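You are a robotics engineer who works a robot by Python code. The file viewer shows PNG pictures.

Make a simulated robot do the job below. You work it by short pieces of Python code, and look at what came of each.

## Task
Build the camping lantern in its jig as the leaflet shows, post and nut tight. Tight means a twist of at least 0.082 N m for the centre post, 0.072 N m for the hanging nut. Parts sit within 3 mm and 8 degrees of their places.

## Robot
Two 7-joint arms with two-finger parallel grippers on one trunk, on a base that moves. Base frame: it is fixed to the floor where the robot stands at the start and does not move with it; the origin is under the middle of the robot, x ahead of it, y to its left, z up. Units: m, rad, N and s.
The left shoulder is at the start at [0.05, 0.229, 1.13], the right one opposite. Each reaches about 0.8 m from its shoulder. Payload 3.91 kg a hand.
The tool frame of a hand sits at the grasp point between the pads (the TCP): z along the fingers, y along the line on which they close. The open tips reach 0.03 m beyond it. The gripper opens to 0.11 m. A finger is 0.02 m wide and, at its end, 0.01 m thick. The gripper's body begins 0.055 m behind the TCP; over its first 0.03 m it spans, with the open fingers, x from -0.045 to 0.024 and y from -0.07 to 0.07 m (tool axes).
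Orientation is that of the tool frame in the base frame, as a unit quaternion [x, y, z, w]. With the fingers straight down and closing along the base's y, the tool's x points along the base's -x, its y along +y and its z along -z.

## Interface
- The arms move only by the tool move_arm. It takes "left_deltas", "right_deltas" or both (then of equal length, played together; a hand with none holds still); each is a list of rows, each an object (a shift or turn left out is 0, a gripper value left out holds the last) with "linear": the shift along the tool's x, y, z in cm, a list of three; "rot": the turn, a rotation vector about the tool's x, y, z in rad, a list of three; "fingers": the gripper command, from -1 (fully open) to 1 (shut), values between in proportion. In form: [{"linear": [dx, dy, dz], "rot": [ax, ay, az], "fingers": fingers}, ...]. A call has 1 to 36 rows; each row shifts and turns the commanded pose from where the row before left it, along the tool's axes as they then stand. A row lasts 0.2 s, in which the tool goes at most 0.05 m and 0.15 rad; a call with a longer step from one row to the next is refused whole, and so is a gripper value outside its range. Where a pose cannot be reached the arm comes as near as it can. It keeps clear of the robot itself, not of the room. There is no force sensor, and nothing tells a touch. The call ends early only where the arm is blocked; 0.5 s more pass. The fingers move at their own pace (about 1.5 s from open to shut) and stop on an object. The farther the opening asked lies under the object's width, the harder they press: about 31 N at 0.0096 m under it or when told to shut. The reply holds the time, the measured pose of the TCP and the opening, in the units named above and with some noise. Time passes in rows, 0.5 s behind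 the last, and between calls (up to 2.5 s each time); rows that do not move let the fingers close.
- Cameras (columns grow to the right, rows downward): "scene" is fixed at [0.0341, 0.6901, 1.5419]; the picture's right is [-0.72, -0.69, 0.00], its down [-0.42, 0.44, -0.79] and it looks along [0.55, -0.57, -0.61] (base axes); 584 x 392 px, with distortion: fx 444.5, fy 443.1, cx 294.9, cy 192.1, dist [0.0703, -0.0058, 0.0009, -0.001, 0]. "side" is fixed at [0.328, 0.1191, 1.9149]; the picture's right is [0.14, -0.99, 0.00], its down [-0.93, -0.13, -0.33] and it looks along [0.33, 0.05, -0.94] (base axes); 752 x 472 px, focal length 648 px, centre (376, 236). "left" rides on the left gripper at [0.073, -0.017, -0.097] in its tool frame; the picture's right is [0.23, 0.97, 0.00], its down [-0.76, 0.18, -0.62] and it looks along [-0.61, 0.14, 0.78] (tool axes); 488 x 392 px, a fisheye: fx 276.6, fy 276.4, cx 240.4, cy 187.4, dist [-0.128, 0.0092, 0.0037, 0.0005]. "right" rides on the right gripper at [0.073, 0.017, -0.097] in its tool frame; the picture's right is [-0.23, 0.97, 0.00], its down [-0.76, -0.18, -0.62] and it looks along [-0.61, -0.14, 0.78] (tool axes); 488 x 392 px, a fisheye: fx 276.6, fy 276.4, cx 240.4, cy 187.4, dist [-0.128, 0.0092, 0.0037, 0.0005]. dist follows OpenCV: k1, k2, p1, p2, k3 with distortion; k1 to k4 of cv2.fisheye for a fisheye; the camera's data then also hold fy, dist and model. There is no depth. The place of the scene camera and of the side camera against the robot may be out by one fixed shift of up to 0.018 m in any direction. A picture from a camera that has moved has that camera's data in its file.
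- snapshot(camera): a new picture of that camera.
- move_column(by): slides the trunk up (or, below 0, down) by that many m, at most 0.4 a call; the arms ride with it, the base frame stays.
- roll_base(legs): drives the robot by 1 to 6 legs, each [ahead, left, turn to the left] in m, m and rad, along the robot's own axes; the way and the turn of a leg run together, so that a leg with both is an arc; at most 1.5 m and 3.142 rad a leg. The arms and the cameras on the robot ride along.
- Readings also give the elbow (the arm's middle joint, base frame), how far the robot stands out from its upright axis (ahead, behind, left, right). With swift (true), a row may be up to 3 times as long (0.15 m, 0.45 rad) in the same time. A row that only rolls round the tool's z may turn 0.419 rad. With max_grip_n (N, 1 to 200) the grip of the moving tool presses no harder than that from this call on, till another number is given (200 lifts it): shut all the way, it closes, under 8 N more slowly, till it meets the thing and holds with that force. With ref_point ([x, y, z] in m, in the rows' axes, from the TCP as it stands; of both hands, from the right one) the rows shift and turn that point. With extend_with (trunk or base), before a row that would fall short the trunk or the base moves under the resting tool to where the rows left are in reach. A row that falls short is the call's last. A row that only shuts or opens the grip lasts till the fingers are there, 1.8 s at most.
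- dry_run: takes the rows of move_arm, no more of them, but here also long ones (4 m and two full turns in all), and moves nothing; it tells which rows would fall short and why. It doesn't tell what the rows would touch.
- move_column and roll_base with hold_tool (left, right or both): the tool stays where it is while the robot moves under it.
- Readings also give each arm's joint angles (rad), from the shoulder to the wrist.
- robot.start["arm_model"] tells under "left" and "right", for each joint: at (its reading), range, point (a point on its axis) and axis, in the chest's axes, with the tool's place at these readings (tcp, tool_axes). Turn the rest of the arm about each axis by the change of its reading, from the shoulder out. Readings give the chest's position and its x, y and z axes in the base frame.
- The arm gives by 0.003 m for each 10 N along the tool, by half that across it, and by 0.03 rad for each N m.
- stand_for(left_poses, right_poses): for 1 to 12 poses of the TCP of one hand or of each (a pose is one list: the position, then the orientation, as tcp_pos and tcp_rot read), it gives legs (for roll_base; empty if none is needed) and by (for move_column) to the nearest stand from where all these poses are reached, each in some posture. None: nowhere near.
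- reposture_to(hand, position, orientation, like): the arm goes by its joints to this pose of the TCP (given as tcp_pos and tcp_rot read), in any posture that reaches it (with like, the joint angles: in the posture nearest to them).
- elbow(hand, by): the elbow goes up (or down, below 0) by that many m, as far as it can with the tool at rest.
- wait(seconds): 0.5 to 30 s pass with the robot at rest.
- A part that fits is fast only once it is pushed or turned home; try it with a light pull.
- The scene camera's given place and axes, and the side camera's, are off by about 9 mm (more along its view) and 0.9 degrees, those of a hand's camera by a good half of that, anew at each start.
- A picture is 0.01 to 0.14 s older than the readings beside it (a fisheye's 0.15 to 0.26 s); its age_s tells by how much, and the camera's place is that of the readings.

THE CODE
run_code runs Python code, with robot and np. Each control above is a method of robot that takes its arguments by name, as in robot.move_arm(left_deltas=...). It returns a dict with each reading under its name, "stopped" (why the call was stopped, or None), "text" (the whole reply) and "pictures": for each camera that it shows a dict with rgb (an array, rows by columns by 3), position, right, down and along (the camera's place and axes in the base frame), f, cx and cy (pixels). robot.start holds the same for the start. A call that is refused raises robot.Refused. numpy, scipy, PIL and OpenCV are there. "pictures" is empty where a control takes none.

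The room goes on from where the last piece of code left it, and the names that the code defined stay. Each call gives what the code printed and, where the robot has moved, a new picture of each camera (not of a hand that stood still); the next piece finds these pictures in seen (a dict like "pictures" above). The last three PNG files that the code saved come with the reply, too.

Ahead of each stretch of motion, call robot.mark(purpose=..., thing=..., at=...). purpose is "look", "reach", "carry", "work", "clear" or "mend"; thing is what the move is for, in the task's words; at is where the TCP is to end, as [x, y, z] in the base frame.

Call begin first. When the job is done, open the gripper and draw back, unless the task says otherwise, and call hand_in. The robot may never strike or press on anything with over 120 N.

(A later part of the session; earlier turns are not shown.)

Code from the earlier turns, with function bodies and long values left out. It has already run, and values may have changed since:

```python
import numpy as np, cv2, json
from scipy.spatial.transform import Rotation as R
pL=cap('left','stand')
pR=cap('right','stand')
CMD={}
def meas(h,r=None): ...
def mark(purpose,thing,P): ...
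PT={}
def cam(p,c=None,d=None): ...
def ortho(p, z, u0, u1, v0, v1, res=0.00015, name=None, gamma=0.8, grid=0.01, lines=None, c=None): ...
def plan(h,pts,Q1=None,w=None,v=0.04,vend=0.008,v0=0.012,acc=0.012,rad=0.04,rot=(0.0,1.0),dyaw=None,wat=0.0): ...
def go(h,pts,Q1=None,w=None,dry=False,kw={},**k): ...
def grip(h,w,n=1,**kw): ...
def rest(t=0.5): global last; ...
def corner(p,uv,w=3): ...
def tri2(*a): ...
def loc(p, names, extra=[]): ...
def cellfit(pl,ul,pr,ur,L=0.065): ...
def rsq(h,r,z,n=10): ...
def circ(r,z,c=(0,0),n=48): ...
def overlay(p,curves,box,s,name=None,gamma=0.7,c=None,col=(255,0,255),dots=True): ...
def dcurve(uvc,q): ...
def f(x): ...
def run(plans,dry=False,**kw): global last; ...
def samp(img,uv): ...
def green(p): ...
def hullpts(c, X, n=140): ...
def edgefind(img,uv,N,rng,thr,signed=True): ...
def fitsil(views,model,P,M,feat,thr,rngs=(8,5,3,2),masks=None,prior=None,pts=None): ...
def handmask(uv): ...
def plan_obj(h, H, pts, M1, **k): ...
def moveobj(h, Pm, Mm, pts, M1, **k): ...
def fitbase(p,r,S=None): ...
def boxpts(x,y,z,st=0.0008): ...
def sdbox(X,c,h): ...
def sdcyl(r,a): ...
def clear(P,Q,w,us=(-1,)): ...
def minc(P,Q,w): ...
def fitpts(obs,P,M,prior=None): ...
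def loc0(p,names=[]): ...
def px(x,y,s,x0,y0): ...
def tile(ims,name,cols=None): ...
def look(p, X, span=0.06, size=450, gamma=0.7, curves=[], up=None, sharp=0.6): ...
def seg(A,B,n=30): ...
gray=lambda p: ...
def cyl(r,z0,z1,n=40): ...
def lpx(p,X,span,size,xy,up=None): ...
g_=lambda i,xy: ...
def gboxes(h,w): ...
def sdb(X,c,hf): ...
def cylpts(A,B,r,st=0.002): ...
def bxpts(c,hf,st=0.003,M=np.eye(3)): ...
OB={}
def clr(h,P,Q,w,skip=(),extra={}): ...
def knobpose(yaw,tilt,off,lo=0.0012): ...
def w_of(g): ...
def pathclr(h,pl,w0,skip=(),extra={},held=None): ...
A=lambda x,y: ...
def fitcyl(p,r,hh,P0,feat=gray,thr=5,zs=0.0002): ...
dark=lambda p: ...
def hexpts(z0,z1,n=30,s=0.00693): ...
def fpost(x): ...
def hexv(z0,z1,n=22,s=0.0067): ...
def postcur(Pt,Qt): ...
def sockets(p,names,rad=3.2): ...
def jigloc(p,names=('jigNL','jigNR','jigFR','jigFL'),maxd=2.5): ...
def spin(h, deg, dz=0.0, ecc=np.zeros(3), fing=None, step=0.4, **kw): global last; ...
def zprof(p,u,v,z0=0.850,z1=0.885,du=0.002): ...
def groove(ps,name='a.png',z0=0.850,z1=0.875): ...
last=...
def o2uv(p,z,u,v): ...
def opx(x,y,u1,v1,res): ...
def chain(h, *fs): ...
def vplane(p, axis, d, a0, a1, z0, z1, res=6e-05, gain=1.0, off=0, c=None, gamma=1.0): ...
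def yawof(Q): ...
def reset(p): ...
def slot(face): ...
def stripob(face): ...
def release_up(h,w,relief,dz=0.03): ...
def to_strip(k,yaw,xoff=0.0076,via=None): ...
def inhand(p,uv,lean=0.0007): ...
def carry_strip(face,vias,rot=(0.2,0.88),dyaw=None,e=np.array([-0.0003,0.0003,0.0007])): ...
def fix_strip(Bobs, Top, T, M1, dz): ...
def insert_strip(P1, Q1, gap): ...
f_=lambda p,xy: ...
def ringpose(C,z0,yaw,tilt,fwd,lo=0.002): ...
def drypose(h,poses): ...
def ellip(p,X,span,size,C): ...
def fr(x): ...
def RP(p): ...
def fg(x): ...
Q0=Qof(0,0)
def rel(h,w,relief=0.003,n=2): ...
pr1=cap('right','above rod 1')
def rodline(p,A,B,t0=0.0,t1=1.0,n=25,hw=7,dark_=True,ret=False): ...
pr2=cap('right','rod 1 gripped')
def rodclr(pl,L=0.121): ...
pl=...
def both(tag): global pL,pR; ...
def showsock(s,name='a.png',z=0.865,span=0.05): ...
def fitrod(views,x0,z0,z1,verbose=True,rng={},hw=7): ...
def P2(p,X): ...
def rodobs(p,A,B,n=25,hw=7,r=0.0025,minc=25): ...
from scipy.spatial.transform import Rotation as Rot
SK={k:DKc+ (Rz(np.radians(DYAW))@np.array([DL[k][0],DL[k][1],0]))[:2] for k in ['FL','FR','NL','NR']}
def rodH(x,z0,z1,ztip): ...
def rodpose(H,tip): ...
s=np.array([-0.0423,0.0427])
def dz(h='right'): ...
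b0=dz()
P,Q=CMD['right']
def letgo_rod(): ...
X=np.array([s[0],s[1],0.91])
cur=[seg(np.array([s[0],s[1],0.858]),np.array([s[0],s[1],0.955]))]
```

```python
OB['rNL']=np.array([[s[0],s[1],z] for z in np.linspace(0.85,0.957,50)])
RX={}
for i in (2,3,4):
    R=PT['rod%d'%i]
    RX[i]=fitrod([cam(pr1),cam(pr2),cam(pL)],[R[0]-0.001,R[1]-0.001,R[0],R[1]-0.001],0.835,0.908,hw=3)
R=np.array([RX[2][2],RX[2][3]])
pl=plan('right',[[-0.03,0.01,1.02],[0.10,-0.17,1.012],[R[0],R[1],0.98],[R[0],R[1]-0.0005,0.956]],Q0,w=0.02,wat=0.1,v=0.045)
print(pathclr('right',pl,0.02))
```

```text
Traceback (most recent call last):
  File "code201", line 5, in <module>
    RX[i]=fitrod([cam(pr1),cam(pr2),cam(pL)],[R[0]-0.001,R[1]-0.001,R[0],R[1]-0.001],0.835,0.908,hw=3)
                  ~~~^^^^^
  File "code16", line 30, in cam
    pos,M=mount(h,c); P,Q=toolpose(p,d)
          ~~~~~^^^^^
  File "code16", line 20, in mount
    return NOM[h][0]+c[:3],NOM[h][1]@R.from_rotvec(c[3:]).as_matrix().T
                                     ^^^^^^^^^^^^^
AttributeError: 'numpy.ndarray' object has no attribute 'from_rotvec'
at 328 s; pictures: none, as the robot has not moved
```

```python
R=Rot
import types,dis
def gl(code):
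    out={i.argval for i in dis.get_instructions(code) if i.opname=='LOAD_GLOBAL'}
    for c_ in code.co_consts:
        if isinstance(c_,types.CodeType): out|=gl(c_)
    return out
use={}
for n_,f_ in list(globals().items()):
    if isinstance(f_,types.FunctionType) and f_.__code__.co_filename.startswith('code'):
        for g_ in gl(f_.__code__): use.setdefault(g_,[]).append(n_)
import builtins
for g_,fs in sorted(use.items()):
    v_=globals().get(g_,None)
    if hasattr(builtins,g_) or isinstance(v_,types.ModuleType): continue
    if not isinstance(v_,types.FunctionType) or g_ in ('P2','dz','rel','both','gl'): print(g_,type(v_).__name__,fs[:6])
```

```text
AM dict ['fk', 'ik', 'ikbest']
BM ndarray ['fitbase']
CAL dict ['mount', 'cam', 'BA']
CMD dict ['cap', 'report', 'repost', 'reframe', 'rows_from', 'plan']
ConvexHull type ['hullpts']
DB list ['_cap', 'reg', 'BA', 'reframe', 'f', 'g_']
DL dict ['sockets']
DV dict ['toolpose', 'BA', 'loc', 'reset']
F1 ndarray ['clear']
GC ndarray ['fg']
HB tuple ['fitbase']
Hs ndarray ['fpost']
Hst tuple ['carry_strip']
J ndarray ['clear']
KN ndarray ['knobpose']
LBL ndarray ['leaf']
LBR ndarray ['leaf']
LEVEL list ['BA']
LOG list ['run']
LP ndarray ['fitbase']
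LS float ['inhand', 'carry_strip']
LTR ndarray ['leaf']
M0 ndarray ['fpost']
NOM dict ['toolprior', 'mount', 'BA']
O ndarray ['toB', 'fromB']
OB dict ['clr', 'carry_strip', 'rodclr']
OBS dict ['ob', 'BA', 'loc', 'reset']
P2 function ['rodobs', 'fitrod']
PT dict ['BA', 'reframe', 'autoob', 'loc', 'sockets', 'jigloc']
R type ['fk', 'Rz', 'ik', 'ikbest', 'Qof', 'meas']
RB ndarray ['toChest', 'fkB', 'meas', 'repost', 'toolprior', 'cam']
RC ndarray ['f_', 'fr']
RD ndarray ['Qof']
Rot type ['rodpose']
S8 dict ['fg']
SK dict ['slot']
SKY float ['slot']
SQUARE list ['BA']
TH float64 ['toB', 'fromB', 'reframe']
TOBS list ['BA']
TPAR ndarray ['BA']
Xw list ['fr']
cKDTree type ['rodclr']
far list ['fpost']
g NoneType ['fpost']
gl function ['gl']
last dict ['chest', 'meas', 'report', 'repost', '_cap', 'run']
pD dict ['fg']
pH dict ['fr']
pL dict ['toolcam', 'both', 'showsock']
pR dict ['both', 'showsock']
pR_ dict ['fg']
pW dict ['fr']
pa dict ['A']
pg dict ['fpost']
pk dict ['fpost']
plast dict ['fix_strip']
pw0 dict ['both']
rel function ['letgo_rod']
robot Robot ['snap', 'mark', 'repost', 'run', 'rest', 'spin']
rw dict ['RP']
at 328 s; pictures: none, as the robot has not moved
```

```python
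RX={}
for i in (2,3,4):
    r_=PT['rod%d'%i]
    RX[i]=fitrod([cam(pr1),cam(pr2),cam(pL)],[r_[0]-0.001,r_[1]-0.001,r_[0],r_[1]-0.001],0.835,0.908,hw=3)
rr=RX[2][2:]
pl=plan('right',[[-0.03,0.01,1.02],[0.10,-0.17,1.012],[rr[0],rr[1],0.98],[rr[0],rr[1]-0.0005,0.956]],Q0,w=0.02,wat=0.1,v=0.045)
print(pathclr('right',pl,0.02))
```

```text
rod at z0 [ 143.36 -229.01] at z1 [ 144.   -230.11] lean deg [ 0.5  -0.86] n [24, 22, 25] mad 0.13 w [1.06 1.06 1.03]
rod at z0 [ 143.25 -271.82] at z1 [ 144.56 -273.86] lean deg [ 1.03 -1.6 ] n [21, 19, 25] mad 0.11 w [1.04 1.05 1.14]
rod at z0 [ 143.49 -315.52] at z1 [ 144.77 -316.97] lean deg [ 1.   -1.14] n [19, 22, 25] mad 0.1 w [1.06 1.08 0.9 ]
[(11.4, 'rod2', 'tip', [0.144, -0.231, 0.956]), (14.3, 'post', 'tip', [-0.004, -0.026, 1.018]), (19.5, 'rod3', 'tip', [0.144, -0.231, 0.956]), (28.0, 'rNL', 'tip', [-0.035, 0.028, 1.015])]
at 328 s; pictures: none, as the robot has not moved
```

```python
rr=np.array([0.1432,-0.2297])
mark('reach','rod',[rr[0],rr[1],0.9255])
go('right',[[-0.03,0.01,1.02],[0.10,-0.17,1.012],[rr[0],rr[1],0.98],[rr[0],rr[1],0.956]],Q0,w=0.02,wat=0.1,v=0.045); rest(0.5)
both('above rod 2')
LM=['matFR','matNR','padFL','padFR','padNL','padNR','t1L','t1R']
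Tp=loc(pR,LM)
xr=fitrod([cam(pR),cam(pL)],RX[2],0.835,0.908,hw=3)
print('rod top rel tool',(xr[2:]-Tp[0][:2])*1000)
```

```text
right t 330.8 cmd [ 0.1432 -0.2297  0.956 ] meas-cmd mm [1.1 0.2 1.3] rot mrad [-3. -8.  7.] w 0.0196 q [1.709, 0.803, -1.698, 1.698, 1.655, -1.529, 0.89] stopped None
matFR [-0.4 -0.6]; matNR [0.1 0.5]; padFL [-0.  0.]; padFR [ 0. -0.]; padNL [1.3 0.5]; padNR [-0.  0.]; t1L [0.4 0.3]; t1R [0.5 0.4]; 
tool [ 143.9 -229.8  956.7] fit-cmd [ 0.7 -0.1  0.7] rot [-4.  -6.9  7.9] rms 0.4
rod at z0 [ 142.28 -226.25] at z1 [ 143.34 -228.13] lean deg [ 0.83 -1.47] n [19, 25] mad 0.1 w [1.03 1.02]
rod top rel tool [-0.5844  1.7182]
at 331 s; pictures: scene, right, side
```

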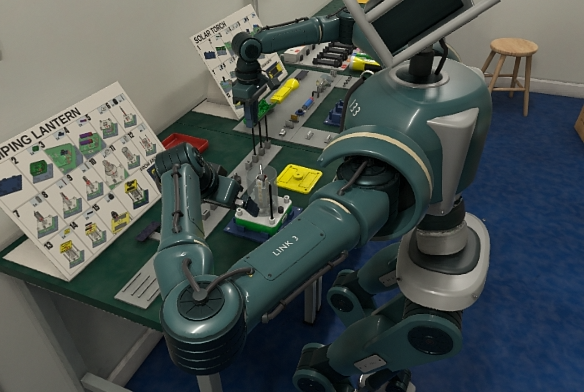

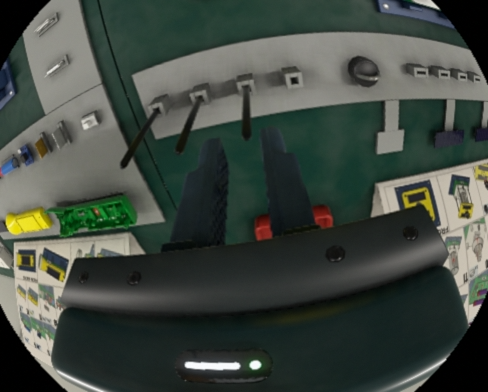

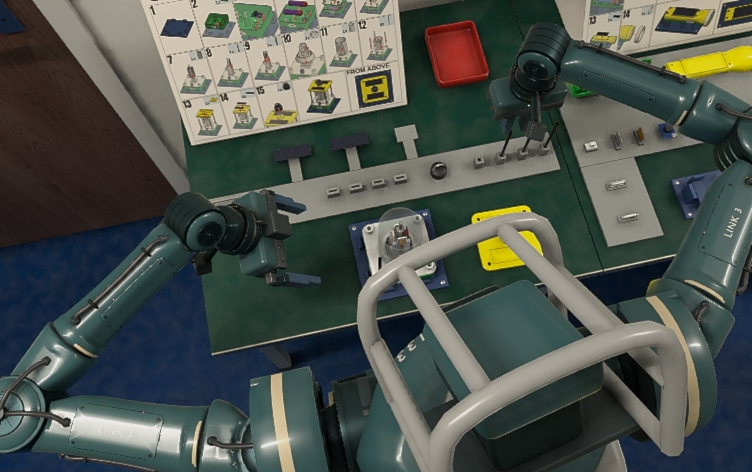

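```python
ims=[]
for p in (pr1,pR):
    ims.append(ortho(p,0.8265,0.125,0.165,-0.33,-0.17,res=0.0001,name=None,gamma=0.9,grid=0.01))
print(type(ims[0]))
tile([np.asarray(i) for i in ims],'a.png',1)
```

```text
<class 'numpy.ndarray'>
at 331 s; pictures: a.png
```

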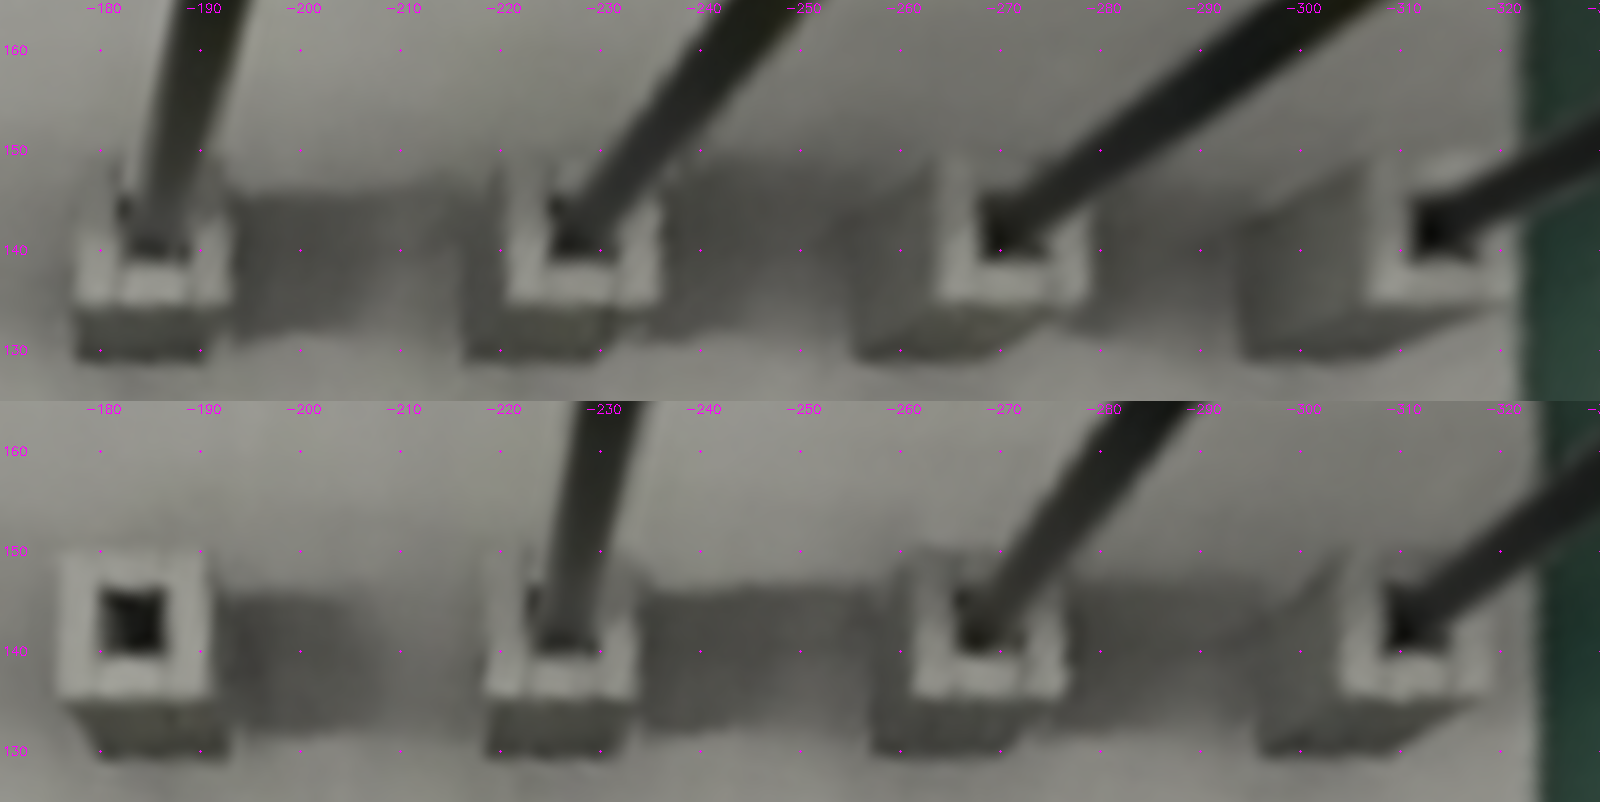

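```python
go('right',[[0.1428,-0.2268,0.9255]],Q0,v=0.015,vend=0.005)
grip('right',0)
both('rod 2 gripped'); Tp=loc(pR,LM)
xr=fitrod([cam(pR),cam(pL)],xr,0.835,0.888,hw=3)
OB.pop('rod2',None)
def guessH(xr,z0,z1,Tp,zb=0.805):
    a=np.array([xr[2]-xr[0],xr[3]-xr[1],z1-z0]); a/=np.linalg.norm(a)
    tip=np.array([xr[0],xr[1],z0])+a*(zb-z0)/a[2]
    t=Tp[1].T@(tip-Tp[0]); a=Tp[1].T@a
    print('tip in tool',np.round(t*1000,1),'axis',np.round(np.degrees(a[:2]),2))
    t[1]=0; a[1]=0; a/=np.linalg.norm(a)
    return t,a
Hr=guessH(xr,0.835,0.888,Tp)
```

```text
right t 332.3 cmd [ 0.1428 -0.2268  0.9255] meas-cmd mm [1.8 2.7 1.8] rot mrad [-5. -5.  5.] w 0.0196 q [1.649, 0.787, -1.714, 1.693, 1.607, -1.477, 0.904] stopped None
right t 333.0 cmd [ 0.1428 -0.2268  0.9255] meas-cmd mm [1.7 2.6 1.7] rot mrad [-5. -5.  5.] w 0.0045 q [1.649, 0.787, -1.714, 1.693, 1.607, -1.477, 0.904] stopped None
matFR [0. 0.]; matNR [-0.7 -0.9]; padFL [1.5 0.6]; padFR [1.8 0.5]; padNL [1.3 0.5]; padNR [-0. -0.]; t1L [ 0.  -0.4]; t1R [ 0.1 -0.5]; 
tool [ 144.1 -225.9  926. ] fit-cmd [1.3 0.9 0.5] rot [-6.2 -5.1  5.3] rms 0.59
rod at z0 [ 142.61 -226.5 ] at z1 [ 143.4 -226.7] lean deg [ 0.85 -0.21] n [20, 25] mad 0.15 w [1.12 1.03]
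tip in tool [  2.5   0.3 121. ] axis [-1.15 -0.57]
at 333 s; pictures: scene, right, side
```

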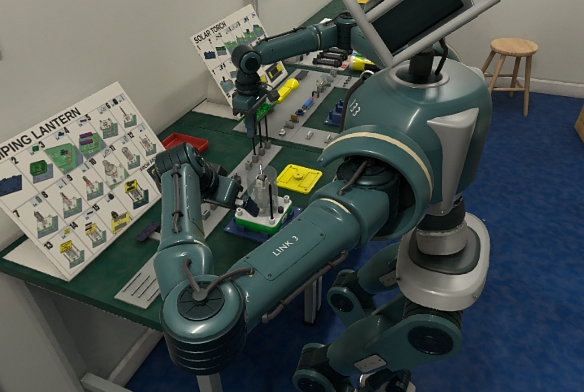

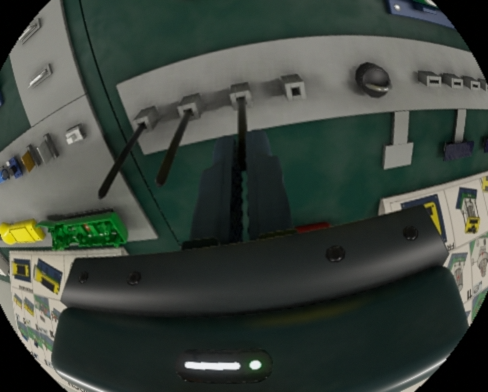

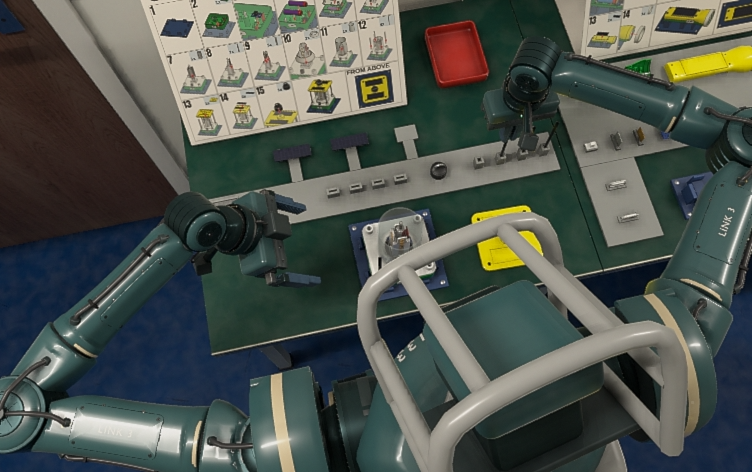

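```python
def carry_rod(key,via,Hr,zt=0.865,off=np.zeros(2),doit=True):
    global s
    s=SK[key]; P,Q=CMD['right']
    P1,Q1=rodpose(Hr,[s[0]+off[0],s[1]+off[1],zt])
    pl=chain('right',lambda: plan('right',[P+[0,0,0.042]],Q,v=0.018,v0=0.006,vend=0.018),
      lambda: plan('right',[np.array(v_) for v_ in via]+[P1],Q1,v=0.04,v0=0.016,vend=0.006,rad=0.03))
    pc=pathclr('right',pl,0.005); rc=rodclr(pl); print(len(pl[0]),pc,rc)
    if not doit or pc[0][0]<4 or rc[0][0]<3: print('not run'); return
    mark('carry','rod',P1-[0,0,0.022]); run({'right':pl}); rest(0.5)
    both('rod over '+key)
    try: jigloc(pR,JN[key])
    except Exception as e: print(e)
JN={'FL':('jigNL','jigNR','jigFL'),'NL':('jigNL','jigNR','jigFL'),'FR':('jigNL','jigNR','jigFR'),'NR':('jigNL','jigNR','jigFR')}
carry_rod('FL',[[0.132,-0.212,0.996],[0.078,-0.06,1.0],[0.072,0.02,0.999]],Hr,zt=0.866)
xr=fitrod([cam(pR),cam(pL)],[s[0],s[1],s[0],s[1]],0.872,0.95)
showsock(s)
```

```text
13 [(12.7, 'globe', 'tip', [0.044, 0.044, 0.987]), (27.8, 'rod3', 'tip', [0.143, -0.227, 0.936]), (36.5, 'sB', 'tip', [0.044, 0.044, 0.987]), (36.6, 'sL', 'tip', [0.044, 0.044, 0.987])] [(np.float64(6.4), 'sockFL'), (np.float64(19.2), 'deck'), (np.float64(21.2), 'globe'), (np.float64(27.8), 'ringj')]
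right t 336.0 cmd [0.0437 0.0437 0.9871] meas-cmd mm [0.4 0.  0. ] rot mrad [-1.  2.  5.] w 0.0045 q [1.761, 0.11, -1.628, 1.66, 1.737, -1.517, 1.546] stopped None
jigNR [-1.2  1.7]; jigFL [ 0.6 -0.6]; 
tool [ 43.4  43.7 987.4] fit-cmd [-0.3  0.1  0.3] rot [1.9 1.1 1.2] rms 0.75
rod at z0 [41.8  44.21] at z1 [43.15 43.46] lean deg [ 1.   -0.55] n [9, 25] mad 0.19 w [1.03 1.08]
at 337 s; pictures: scene, right, side, a.png
```

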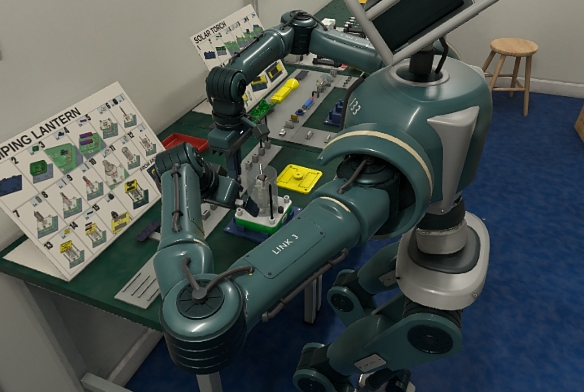

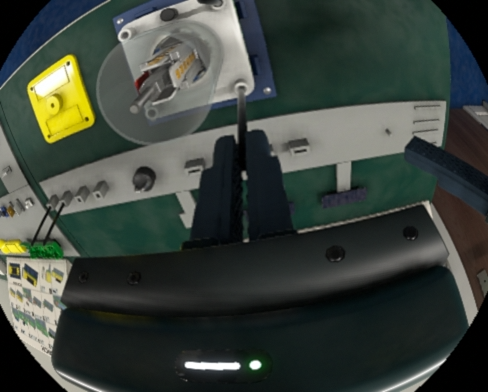

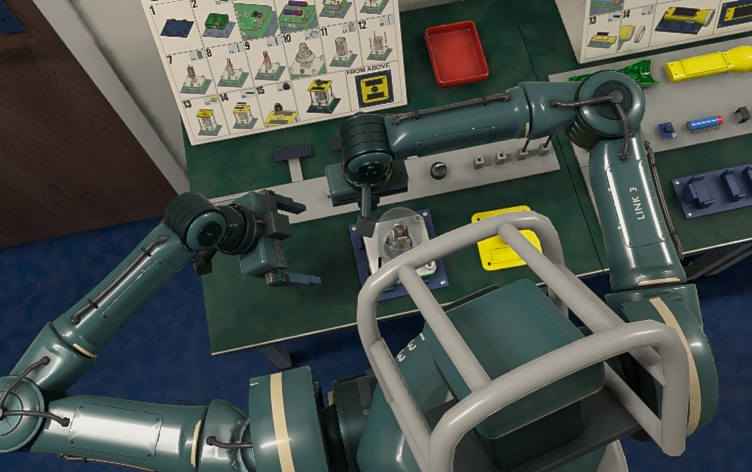

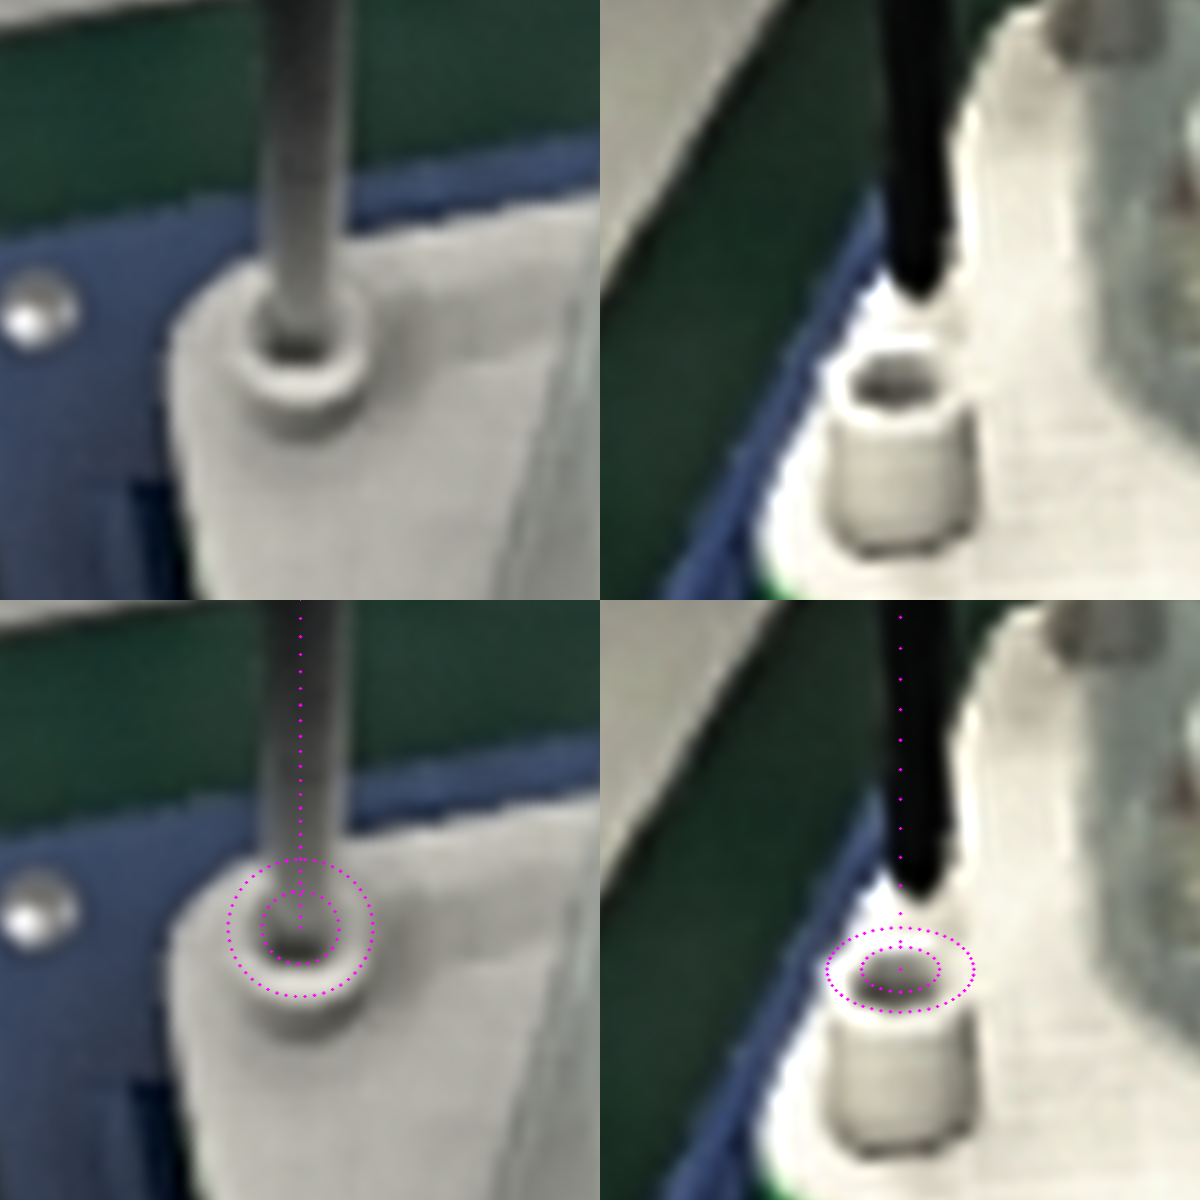

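```python
def rod_in(xr,z0,z1,ztip,d,vlean=False):
    """d: shift (m) wanted for the tip"""
    x=xr.copy()
    if not vlean: x[3]=x[1]
    H=rodH(x,z0,z1,ztip); P,Q=CMD['right']; tip=P+Q@H[0]
    P1,Q1=rodpose(H,[tip[0]+d[0],tip[1]+d[1],0.8605])
    P2_=P1-[0,0,0.009]; b0=dz()
    pl=chain('right',lambda: plan('right',[P1],Q1,v=0.003,v0=0.003,vend=0.003), lambda: ([(P1,Q1)],[None]), lambda: plan('right',[P2_],Q1,v=0.004,v0=0.003,vend=0.003))
    run({'right':pl}); print('give',dz()-b0)
    both('rod half in')
rod_in(xr,0.872,0.95,0.8645,[0.00215,-0.0002])
jigloc(pR,JN['FL'])
xr=fitrod([cam(pR),cam(pL)],[s[0],s[1],s[0],s[1]],0.866,0.935)
showsock(s)
```

```text
right t 338.0 cmd [0.0438 0.0435 0.9741] meas-cmd mm [-0.7 -0.3  0.2] rot mrad [ 1. -1.  7.] w 0.0045 q [1.747, 0.112, -1.649, 1.681, 1.698, -1.494, 1.564] stopped None
give -0.217646602569177
jigNR [-0.7  1.3]; jigFL [ 0.5 -2.1]; 
tool [ 43.6  42.7 974.8] fit-cmd [-0.1 -0.8  0.8] rot [ 0.7 -2.3  1.6] rms 0.99
rod at z0 [44.58 42.65] at z1 [44.17 42.47] lean deg [-0.34 -0.15] n [8, 25] mad 0.15 w [1.02 1.08]
at 338 s; pictures: scene, right, side, a.png
```

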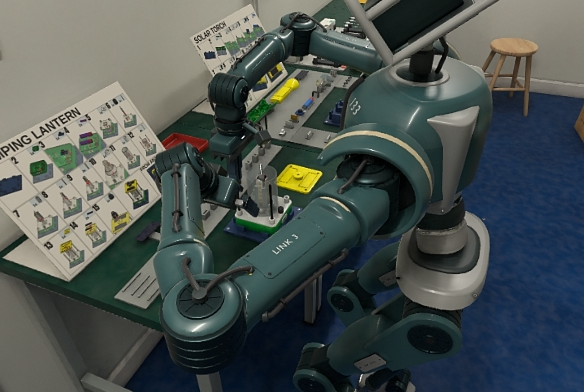

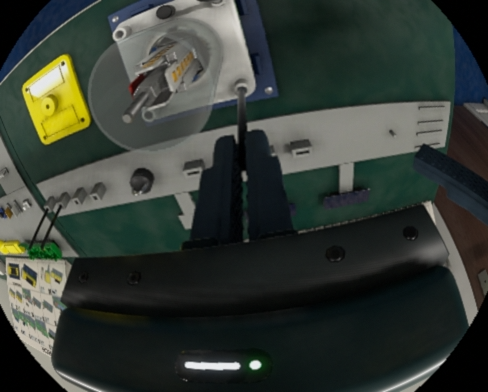

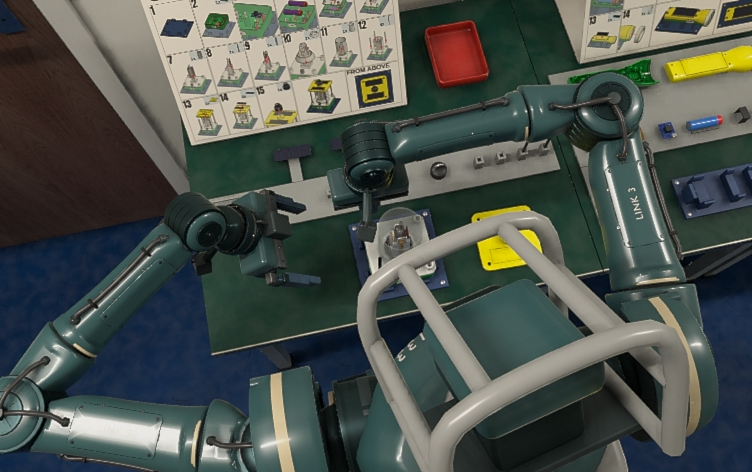

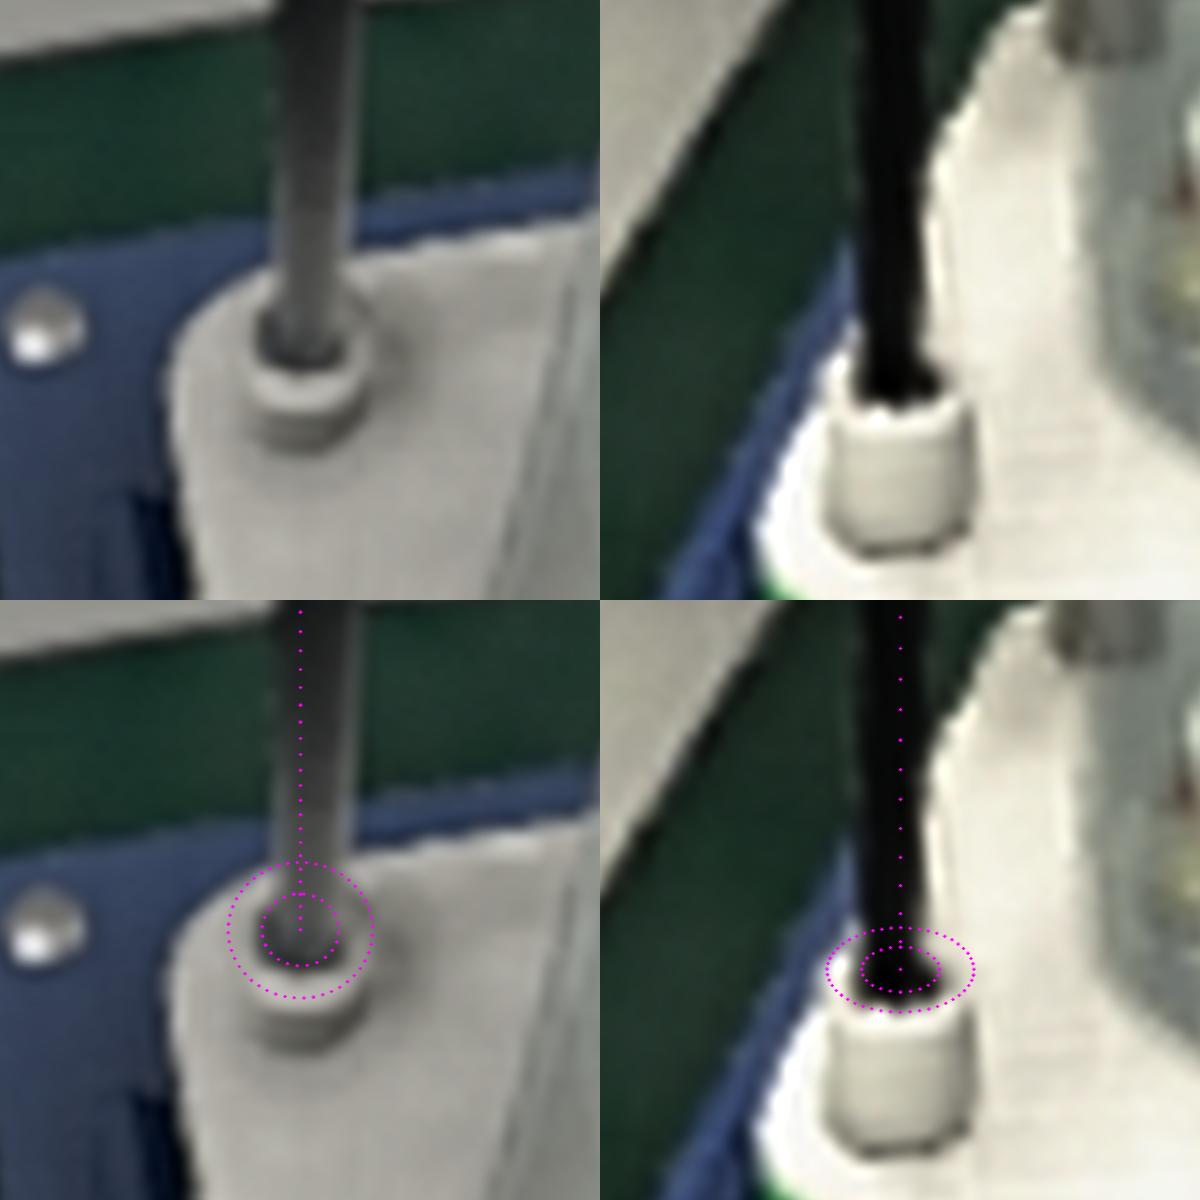

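```python
def rod_home(zc,d=(0,0)):
    P,Q=CMD['right']; T=np.array([P[0]+d[0],P[1]+d[1],zc])
    mark('work','rod',T)
    go('right',[T],None,v=0.003,v0=0.003,vend=0.002)
    z=meas('right')[0][2]; print('z',z,'give',dz()); return z
z=rod_home(0.9605,(0.0002,0.0004))
both('rod 2 pressed'); jigloc(pR,JN['FL'])
xr=fitrod([cam(pR),cam(pL)],[s[0],s[1],s[0],s[1]],0.866,0.925)
```

```text
right t 339.3 cmd [0.044  0.0439 0.9605] meas-cmd mm [-1.3  1.1  4.4] rot mrad [2. 1. 5.] w 0.0045 q [1.728, 0.106, -1.662, 1.679, 1.681, -1.48, 1.566] stopped None
z 0.9649 give 4.3999999999999595
jigNR [-1.3  1.3]; jigFL [ 1.1 -1.3]; 
tool [ 43.3  44.1 964.9] fit-cmd [-0.6  0.3  4.4] rot [ 0.9 -0.7 -1.8] rms 0.82
rod at z0 [43.51 44.09] at z1 [43.77 44.32] lean deg [0.25 0.22] n [7, 25] mad 0.19 w [1.01 1.04]
at 339 s; pictures: scene, right, side
```

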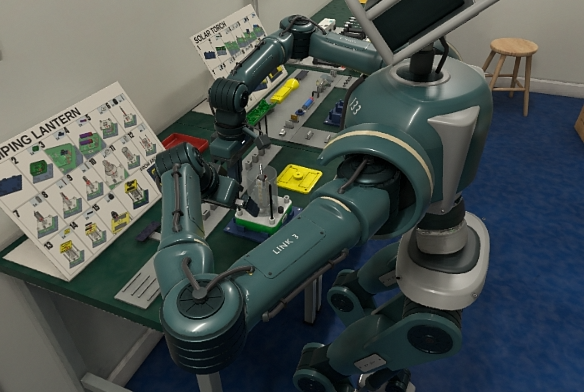

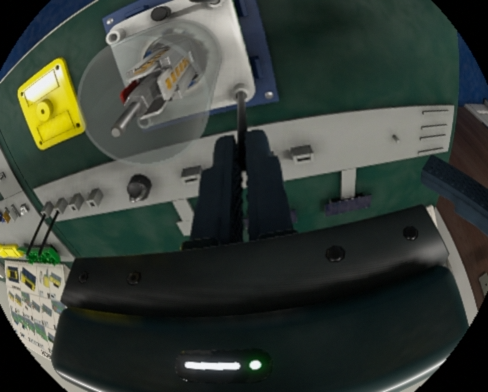

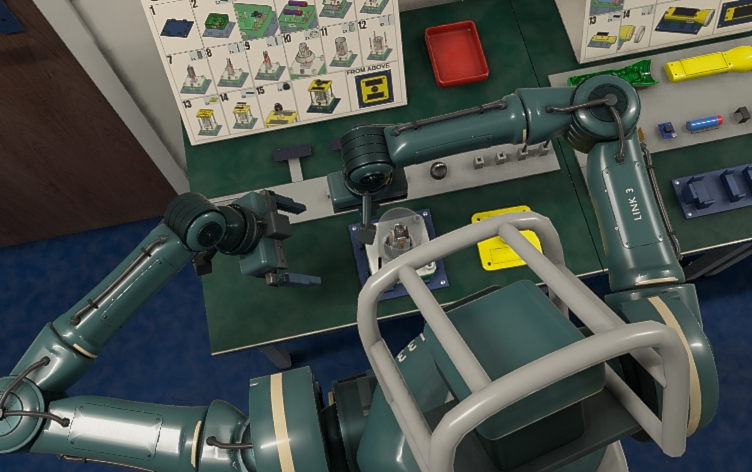

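```python
letgo_rod()
both('rod 2 released'); jigloc(pR,JN['FL'])
xr=fitrod([cam(pR),cam(pL)],[s[0],s[1],s[0],s[1]],0.866,0.945)
OB['rFL']=np.array([[s[0],s[1],z] for z in np.linspace(0.85,0.957,50)])
def over_rod(i,rr,via):
    global Tp,xr
    pl=plan('right',via+[[rr[0],rr[1],0.98],[rr[0],rr[1],0.956]],Q0,w=0.02,wat=0.1,v=0.045)
    pc=pathclr('right',pl,0.02); print(pc)
    if pc[0][0]<5: return
    mark('reach','rod',[rr[0],rr[1],0.9255]); run({'right':pl}); rest(0.5)
    both('above rod %d'%i); Tp=loc(pR,LM)
    xr=fitrod([cam(pR),cam(pL)],[rr[0],rr[1],rr[0],rr[1]],0.835,0.908,hw=4)
    print('rod rel tool: foot',(xr[:2]-Tp[0][:2])*1000,'top',(xr[2:]-Tp[0][:2])*1000)
if abs(xr[2]-xr[0])<0.002 and abs(xr[3]-xr[1])<0.002:
    over_rod(3,[0.1428,-0.2690],[[0.055,0.01,1.02],[0.125,-0.21,1.012]])
X=np.array([0,0,0.91])
tile([look(pL,X,span=0.17,size=800,gamma=1.2,up=np.array([0,0,1.])),ortho(pR,0.8265,0.105,0.185,-0.325,-0.245,res=0.0001,name=None,gamma=0.9,grid=0.01)],'a.png')
```

```text
right t 340.9 cmd [0.0435 0.0439 1.012 ] meas-cmd mm [-2.1 -0.7 -0.2] rot mrad [-0.  1.  5.] w 0.0138 q [1.812, 0.112, -1.597, 1.662, 1.772, -1.548, 1.552] stopped None
jigNR [-2.  1.]; jigFL [0.1 0.1]; 
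tool [  42.2   43.5 1011.9] fit-cmd [-1.3 -0.4 -0.1] rot [ 2.3 -0.1  1.8] rms 0.67
rod at z0 [43.61 44.05] at z1 [44.09 43.58] lean deg [ 0.35 -0.34] n [14, 25] mad 0.17 w [0.97 1.05]
[(12.5, 'rod3', 'tip', [0.143, -0.269, 0.956]), (22.5, 'rod4', 'tip', [0.143, -0.269, 0.956]), (28.0, 'rFL', 'tip', [0.049, 0.029, 1.015]), (37.2, 'post', 'tip', [0.049, 0.029, 1.015])]
right t 343.5 cmd [ 0.1428 -0.269   0.956 ] meas-cmd mm [0.5 3.  0. ] rot mrad [ 1. -4.  9.] w 0.0199 q [1.7, 0.887, -1.695, 1.691, 1.648, -1.532, 0.801] stopped None
matFR [-0.9 -0.3]; matNR [-0.9 -0.9]; padFL [1.4 0.4]; padFR [-0.  0.]; padNL [1.8 0.5]; padNR [-0.  0.]; t1L [ 0.1 -0.4]; t1R [ 0.7 -0.3]; 
tool [ 143.7 -267.7  956.1] fit-cmd [0.9 1.3 0.1] rot [-0.1 -5.7  7.5] rms 0.56
rod at z0 [ 142.67 -269.49] at z1 [ 143.3  -270.72] lean deg [ 0.49 -0.96] n [25, 25] mad 0.1 w [1.06 1.12]
rod rel tool: foot [-1.0755 -1.7499] top [-0.4449 -2.973 ]
at 344 s; pictures: scene, right, side, a.png
```

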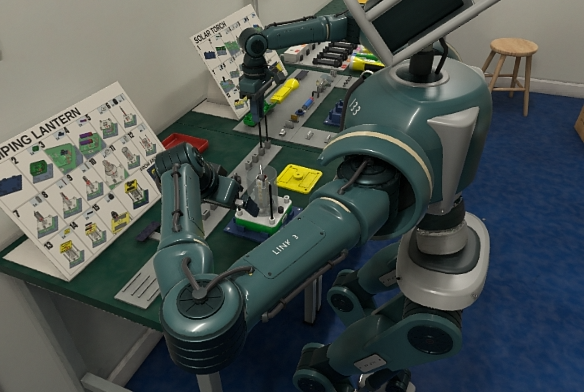

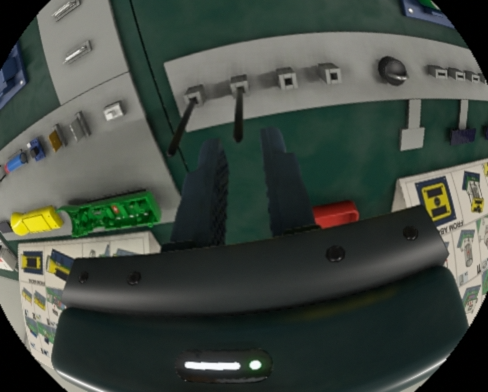

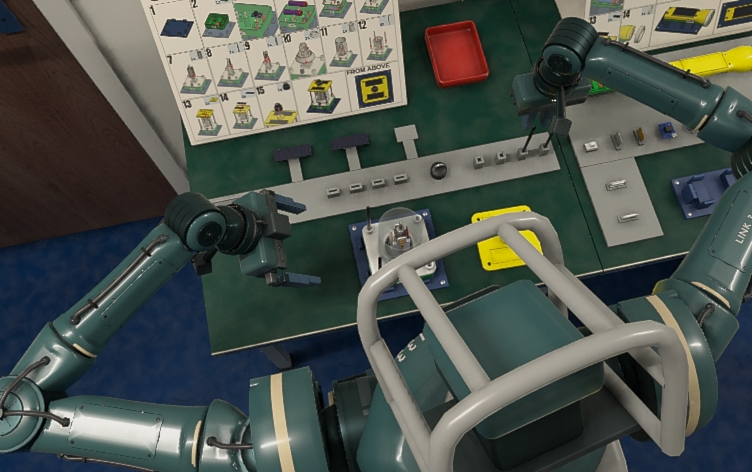

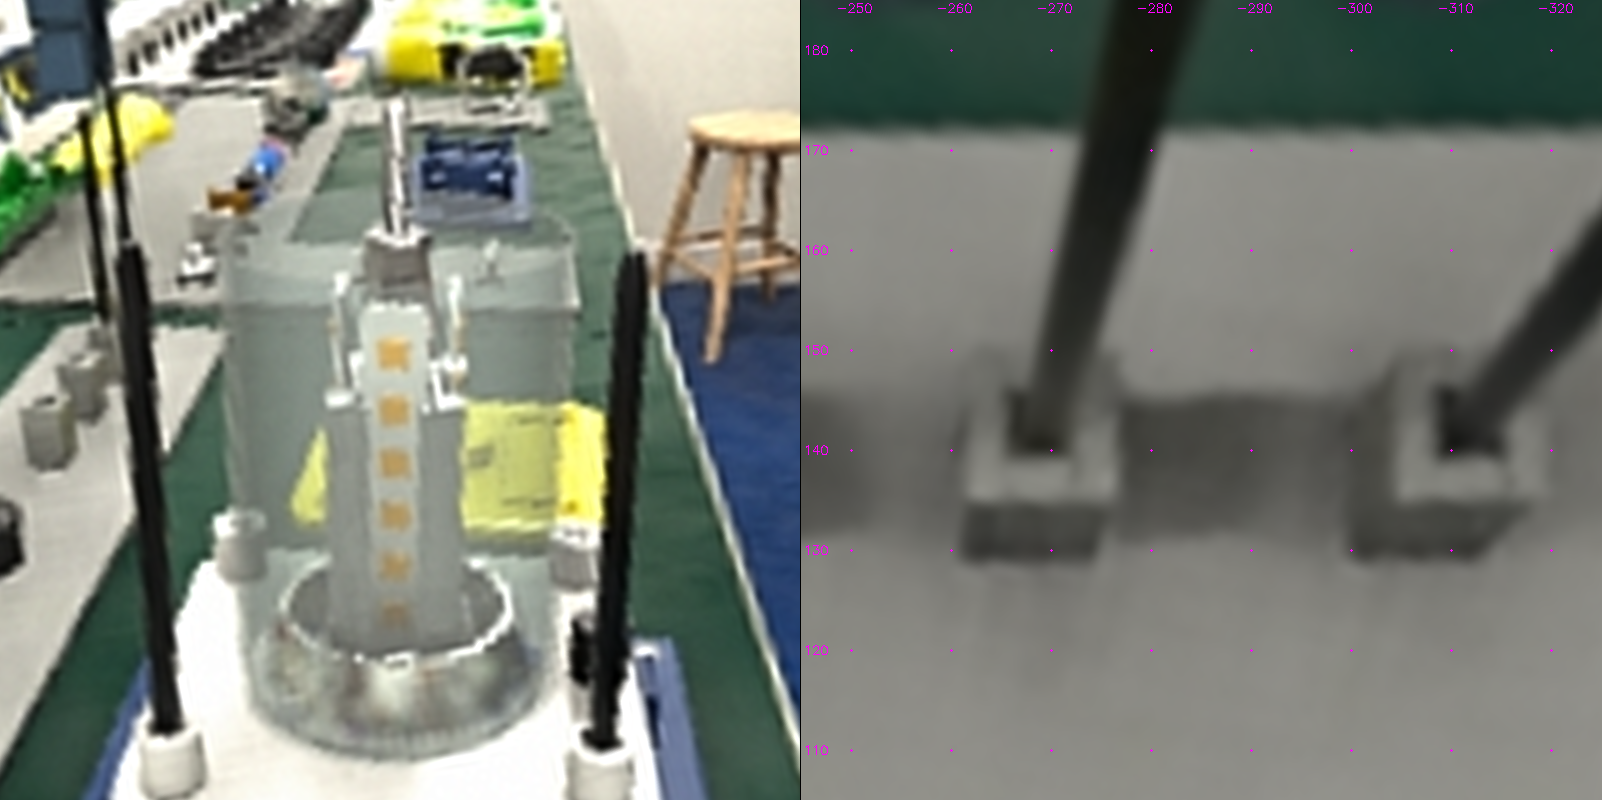

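```python
go('right',[[0.1424,-0.2704,0.9255]],Q0,v=0.015,vend=0.005)
grip('right',0)
both('rod 3 gripped'); Tp=loc(pR,LM)
xr=fitrod([cam(pR),cam(pL)],xr,0.835,0.888,hw=3)
OB.pop('rod3',None)
Hr=guessH(xr,0.835,0.888,Tp)
wr=last['right_opening'] if 'right_opening' in last else None
print([k for k in last.keys()][:40])
```

```text
right t 345.0 cmd [ 0.1424 -0.2704  0.9255] meas-cmd mm [0.7 1.8 1.6] rot mrad [-1. -4.  9.] w 0.0199 q [1.642, 0.89, -1.71, 1.695, 1.602, -1.478, 0.803] stopped None
right t 345.8 cmd [ 0.1424 -0.2704  0.9255] meas-cmd mm [0.8 1.9 1.5] rot mrad [ 1. -6.  9.] w 0.0047 q [1.642, 0.892, -1.71, 1.695, 1.602, -1.478, 0.803] stopped None
matFR [0. 0.]; matNR [-1.3 -0.5]; padFL [-0.  0.]; padFR [ 0. -0.]; padNL [1.8 0.5]; padNR [-0.  0.]; t1L [ 0.9 -0.3]; t1R [ 0.6 -0.1]; 
tool [ 143.3 -269.4  926.4] fit-cmd [0.9 1.  0.9] rot [ 0.5 -5.1  7.4] rms 0.51
rod at z0 [ 143.01 -269.44] at z1 [ 142.71 -269.31] lean deg [-0.33  0.14] n [20, 25] mad 0.09 w [1.03 1.18]
tip in tool [  0.7  -0.1 121.4] axis [0.04 0.17]
['stopped', 'text', 'time', 'left_tcp_pos', 'left_tcp_rot', 'left_width', 'left_joint angles', 'left_elbow', 'right_tcp_pos', 'right_tcp_rot', 'right_width', 'right_joint angles', 'right_elbow', "right joints allow a turn about the tool's z of", 'trunk travel left (down, up)', 'robot x, y, heading', 'stands out', 'chest position', 'chest axes', 'pictures']
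at 346 s; pictures: scene, right, side
```

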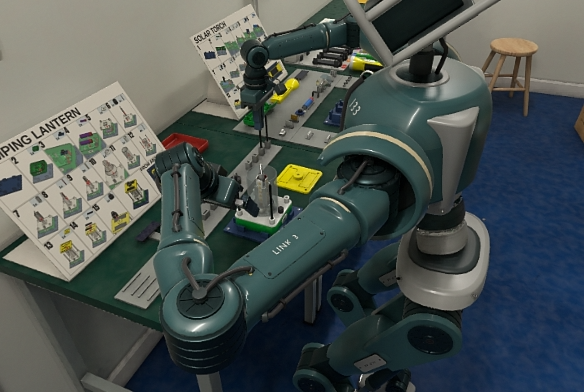

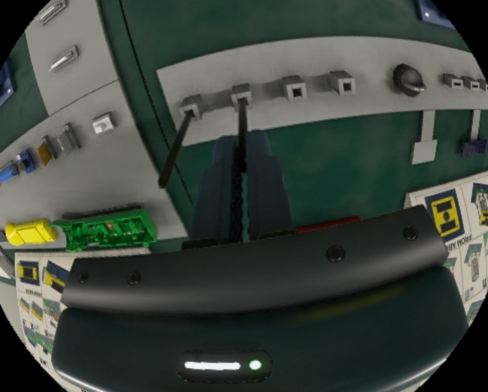

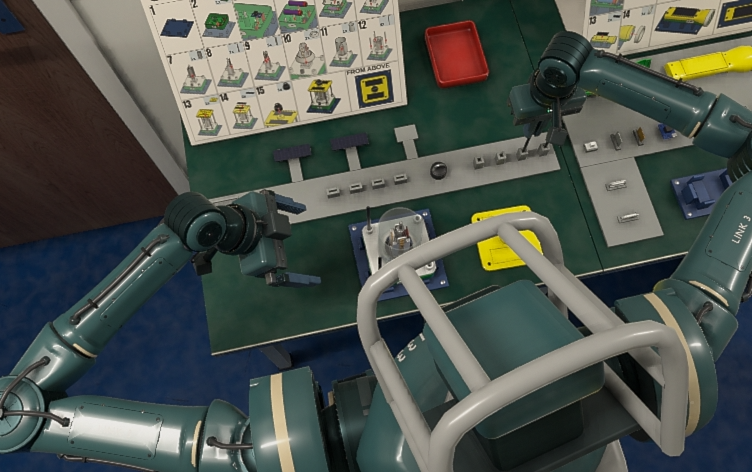

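```python
a_=np.array([-np.radians(1.0),0,-1]); Hr=(np.array([0.0025,0,0.1215]),a_/np.linalg.norm(a_))
carry_rod('NR',[[0.128,-0.252,0.996],[-0.035,-0.075,0.998]],Hr,zt=0.866)
xr=fitrod([cam(pR),cam(pL)],[s[0],s[1],s[0],s[1]],0.872,0.95,hw=4)
showsock(s)
```

```text
13 [(13.8, 'globe', 'tip', [-0.041, -0.043, 0.988]), (26.1, 'rod4', 'tip', [0.142, -0.27, 0.936]), (38.2, 'sF', 'tip', [-0.041, -0.043, 0.988]), (38.3, 'sR', 'tip', [-0.041, -0.043, 0.988])] [(np.float64(6.3), 'sockNR'), (np.float64(19.6), 'deck'), (np.float64(22.9), 'globe'), (np.float64(29.6), 'ringj')]
right t 348.9 cmd [-0.0414 -0.0433  0.9875] meas-cmd mm [-1.2  0.5 -0.6] rot mrad [-4. -6.  7.] w 0.0047 q [1.817, 0.384, -1.614, 2.169, 1.766, -1.492, 1.777] stopped None
jigNL [-0.5 -0.2]; jigNR [ 0.9 -0.1]; 
tool [-42.1 -44.2 987.8] fit-cmd [-0.7 -0.9  0.3] rot [-4.  -4.8  5.5] rms 0.4
rod at z0 [-43.03 -45.36] at z1 [-42.32 -43.99] lean deg [0.53 1.  ] n [19, 25] mad 0.14 w [1.04 1.06]
at 349 s; pictures: scene, right, side, a.png
```

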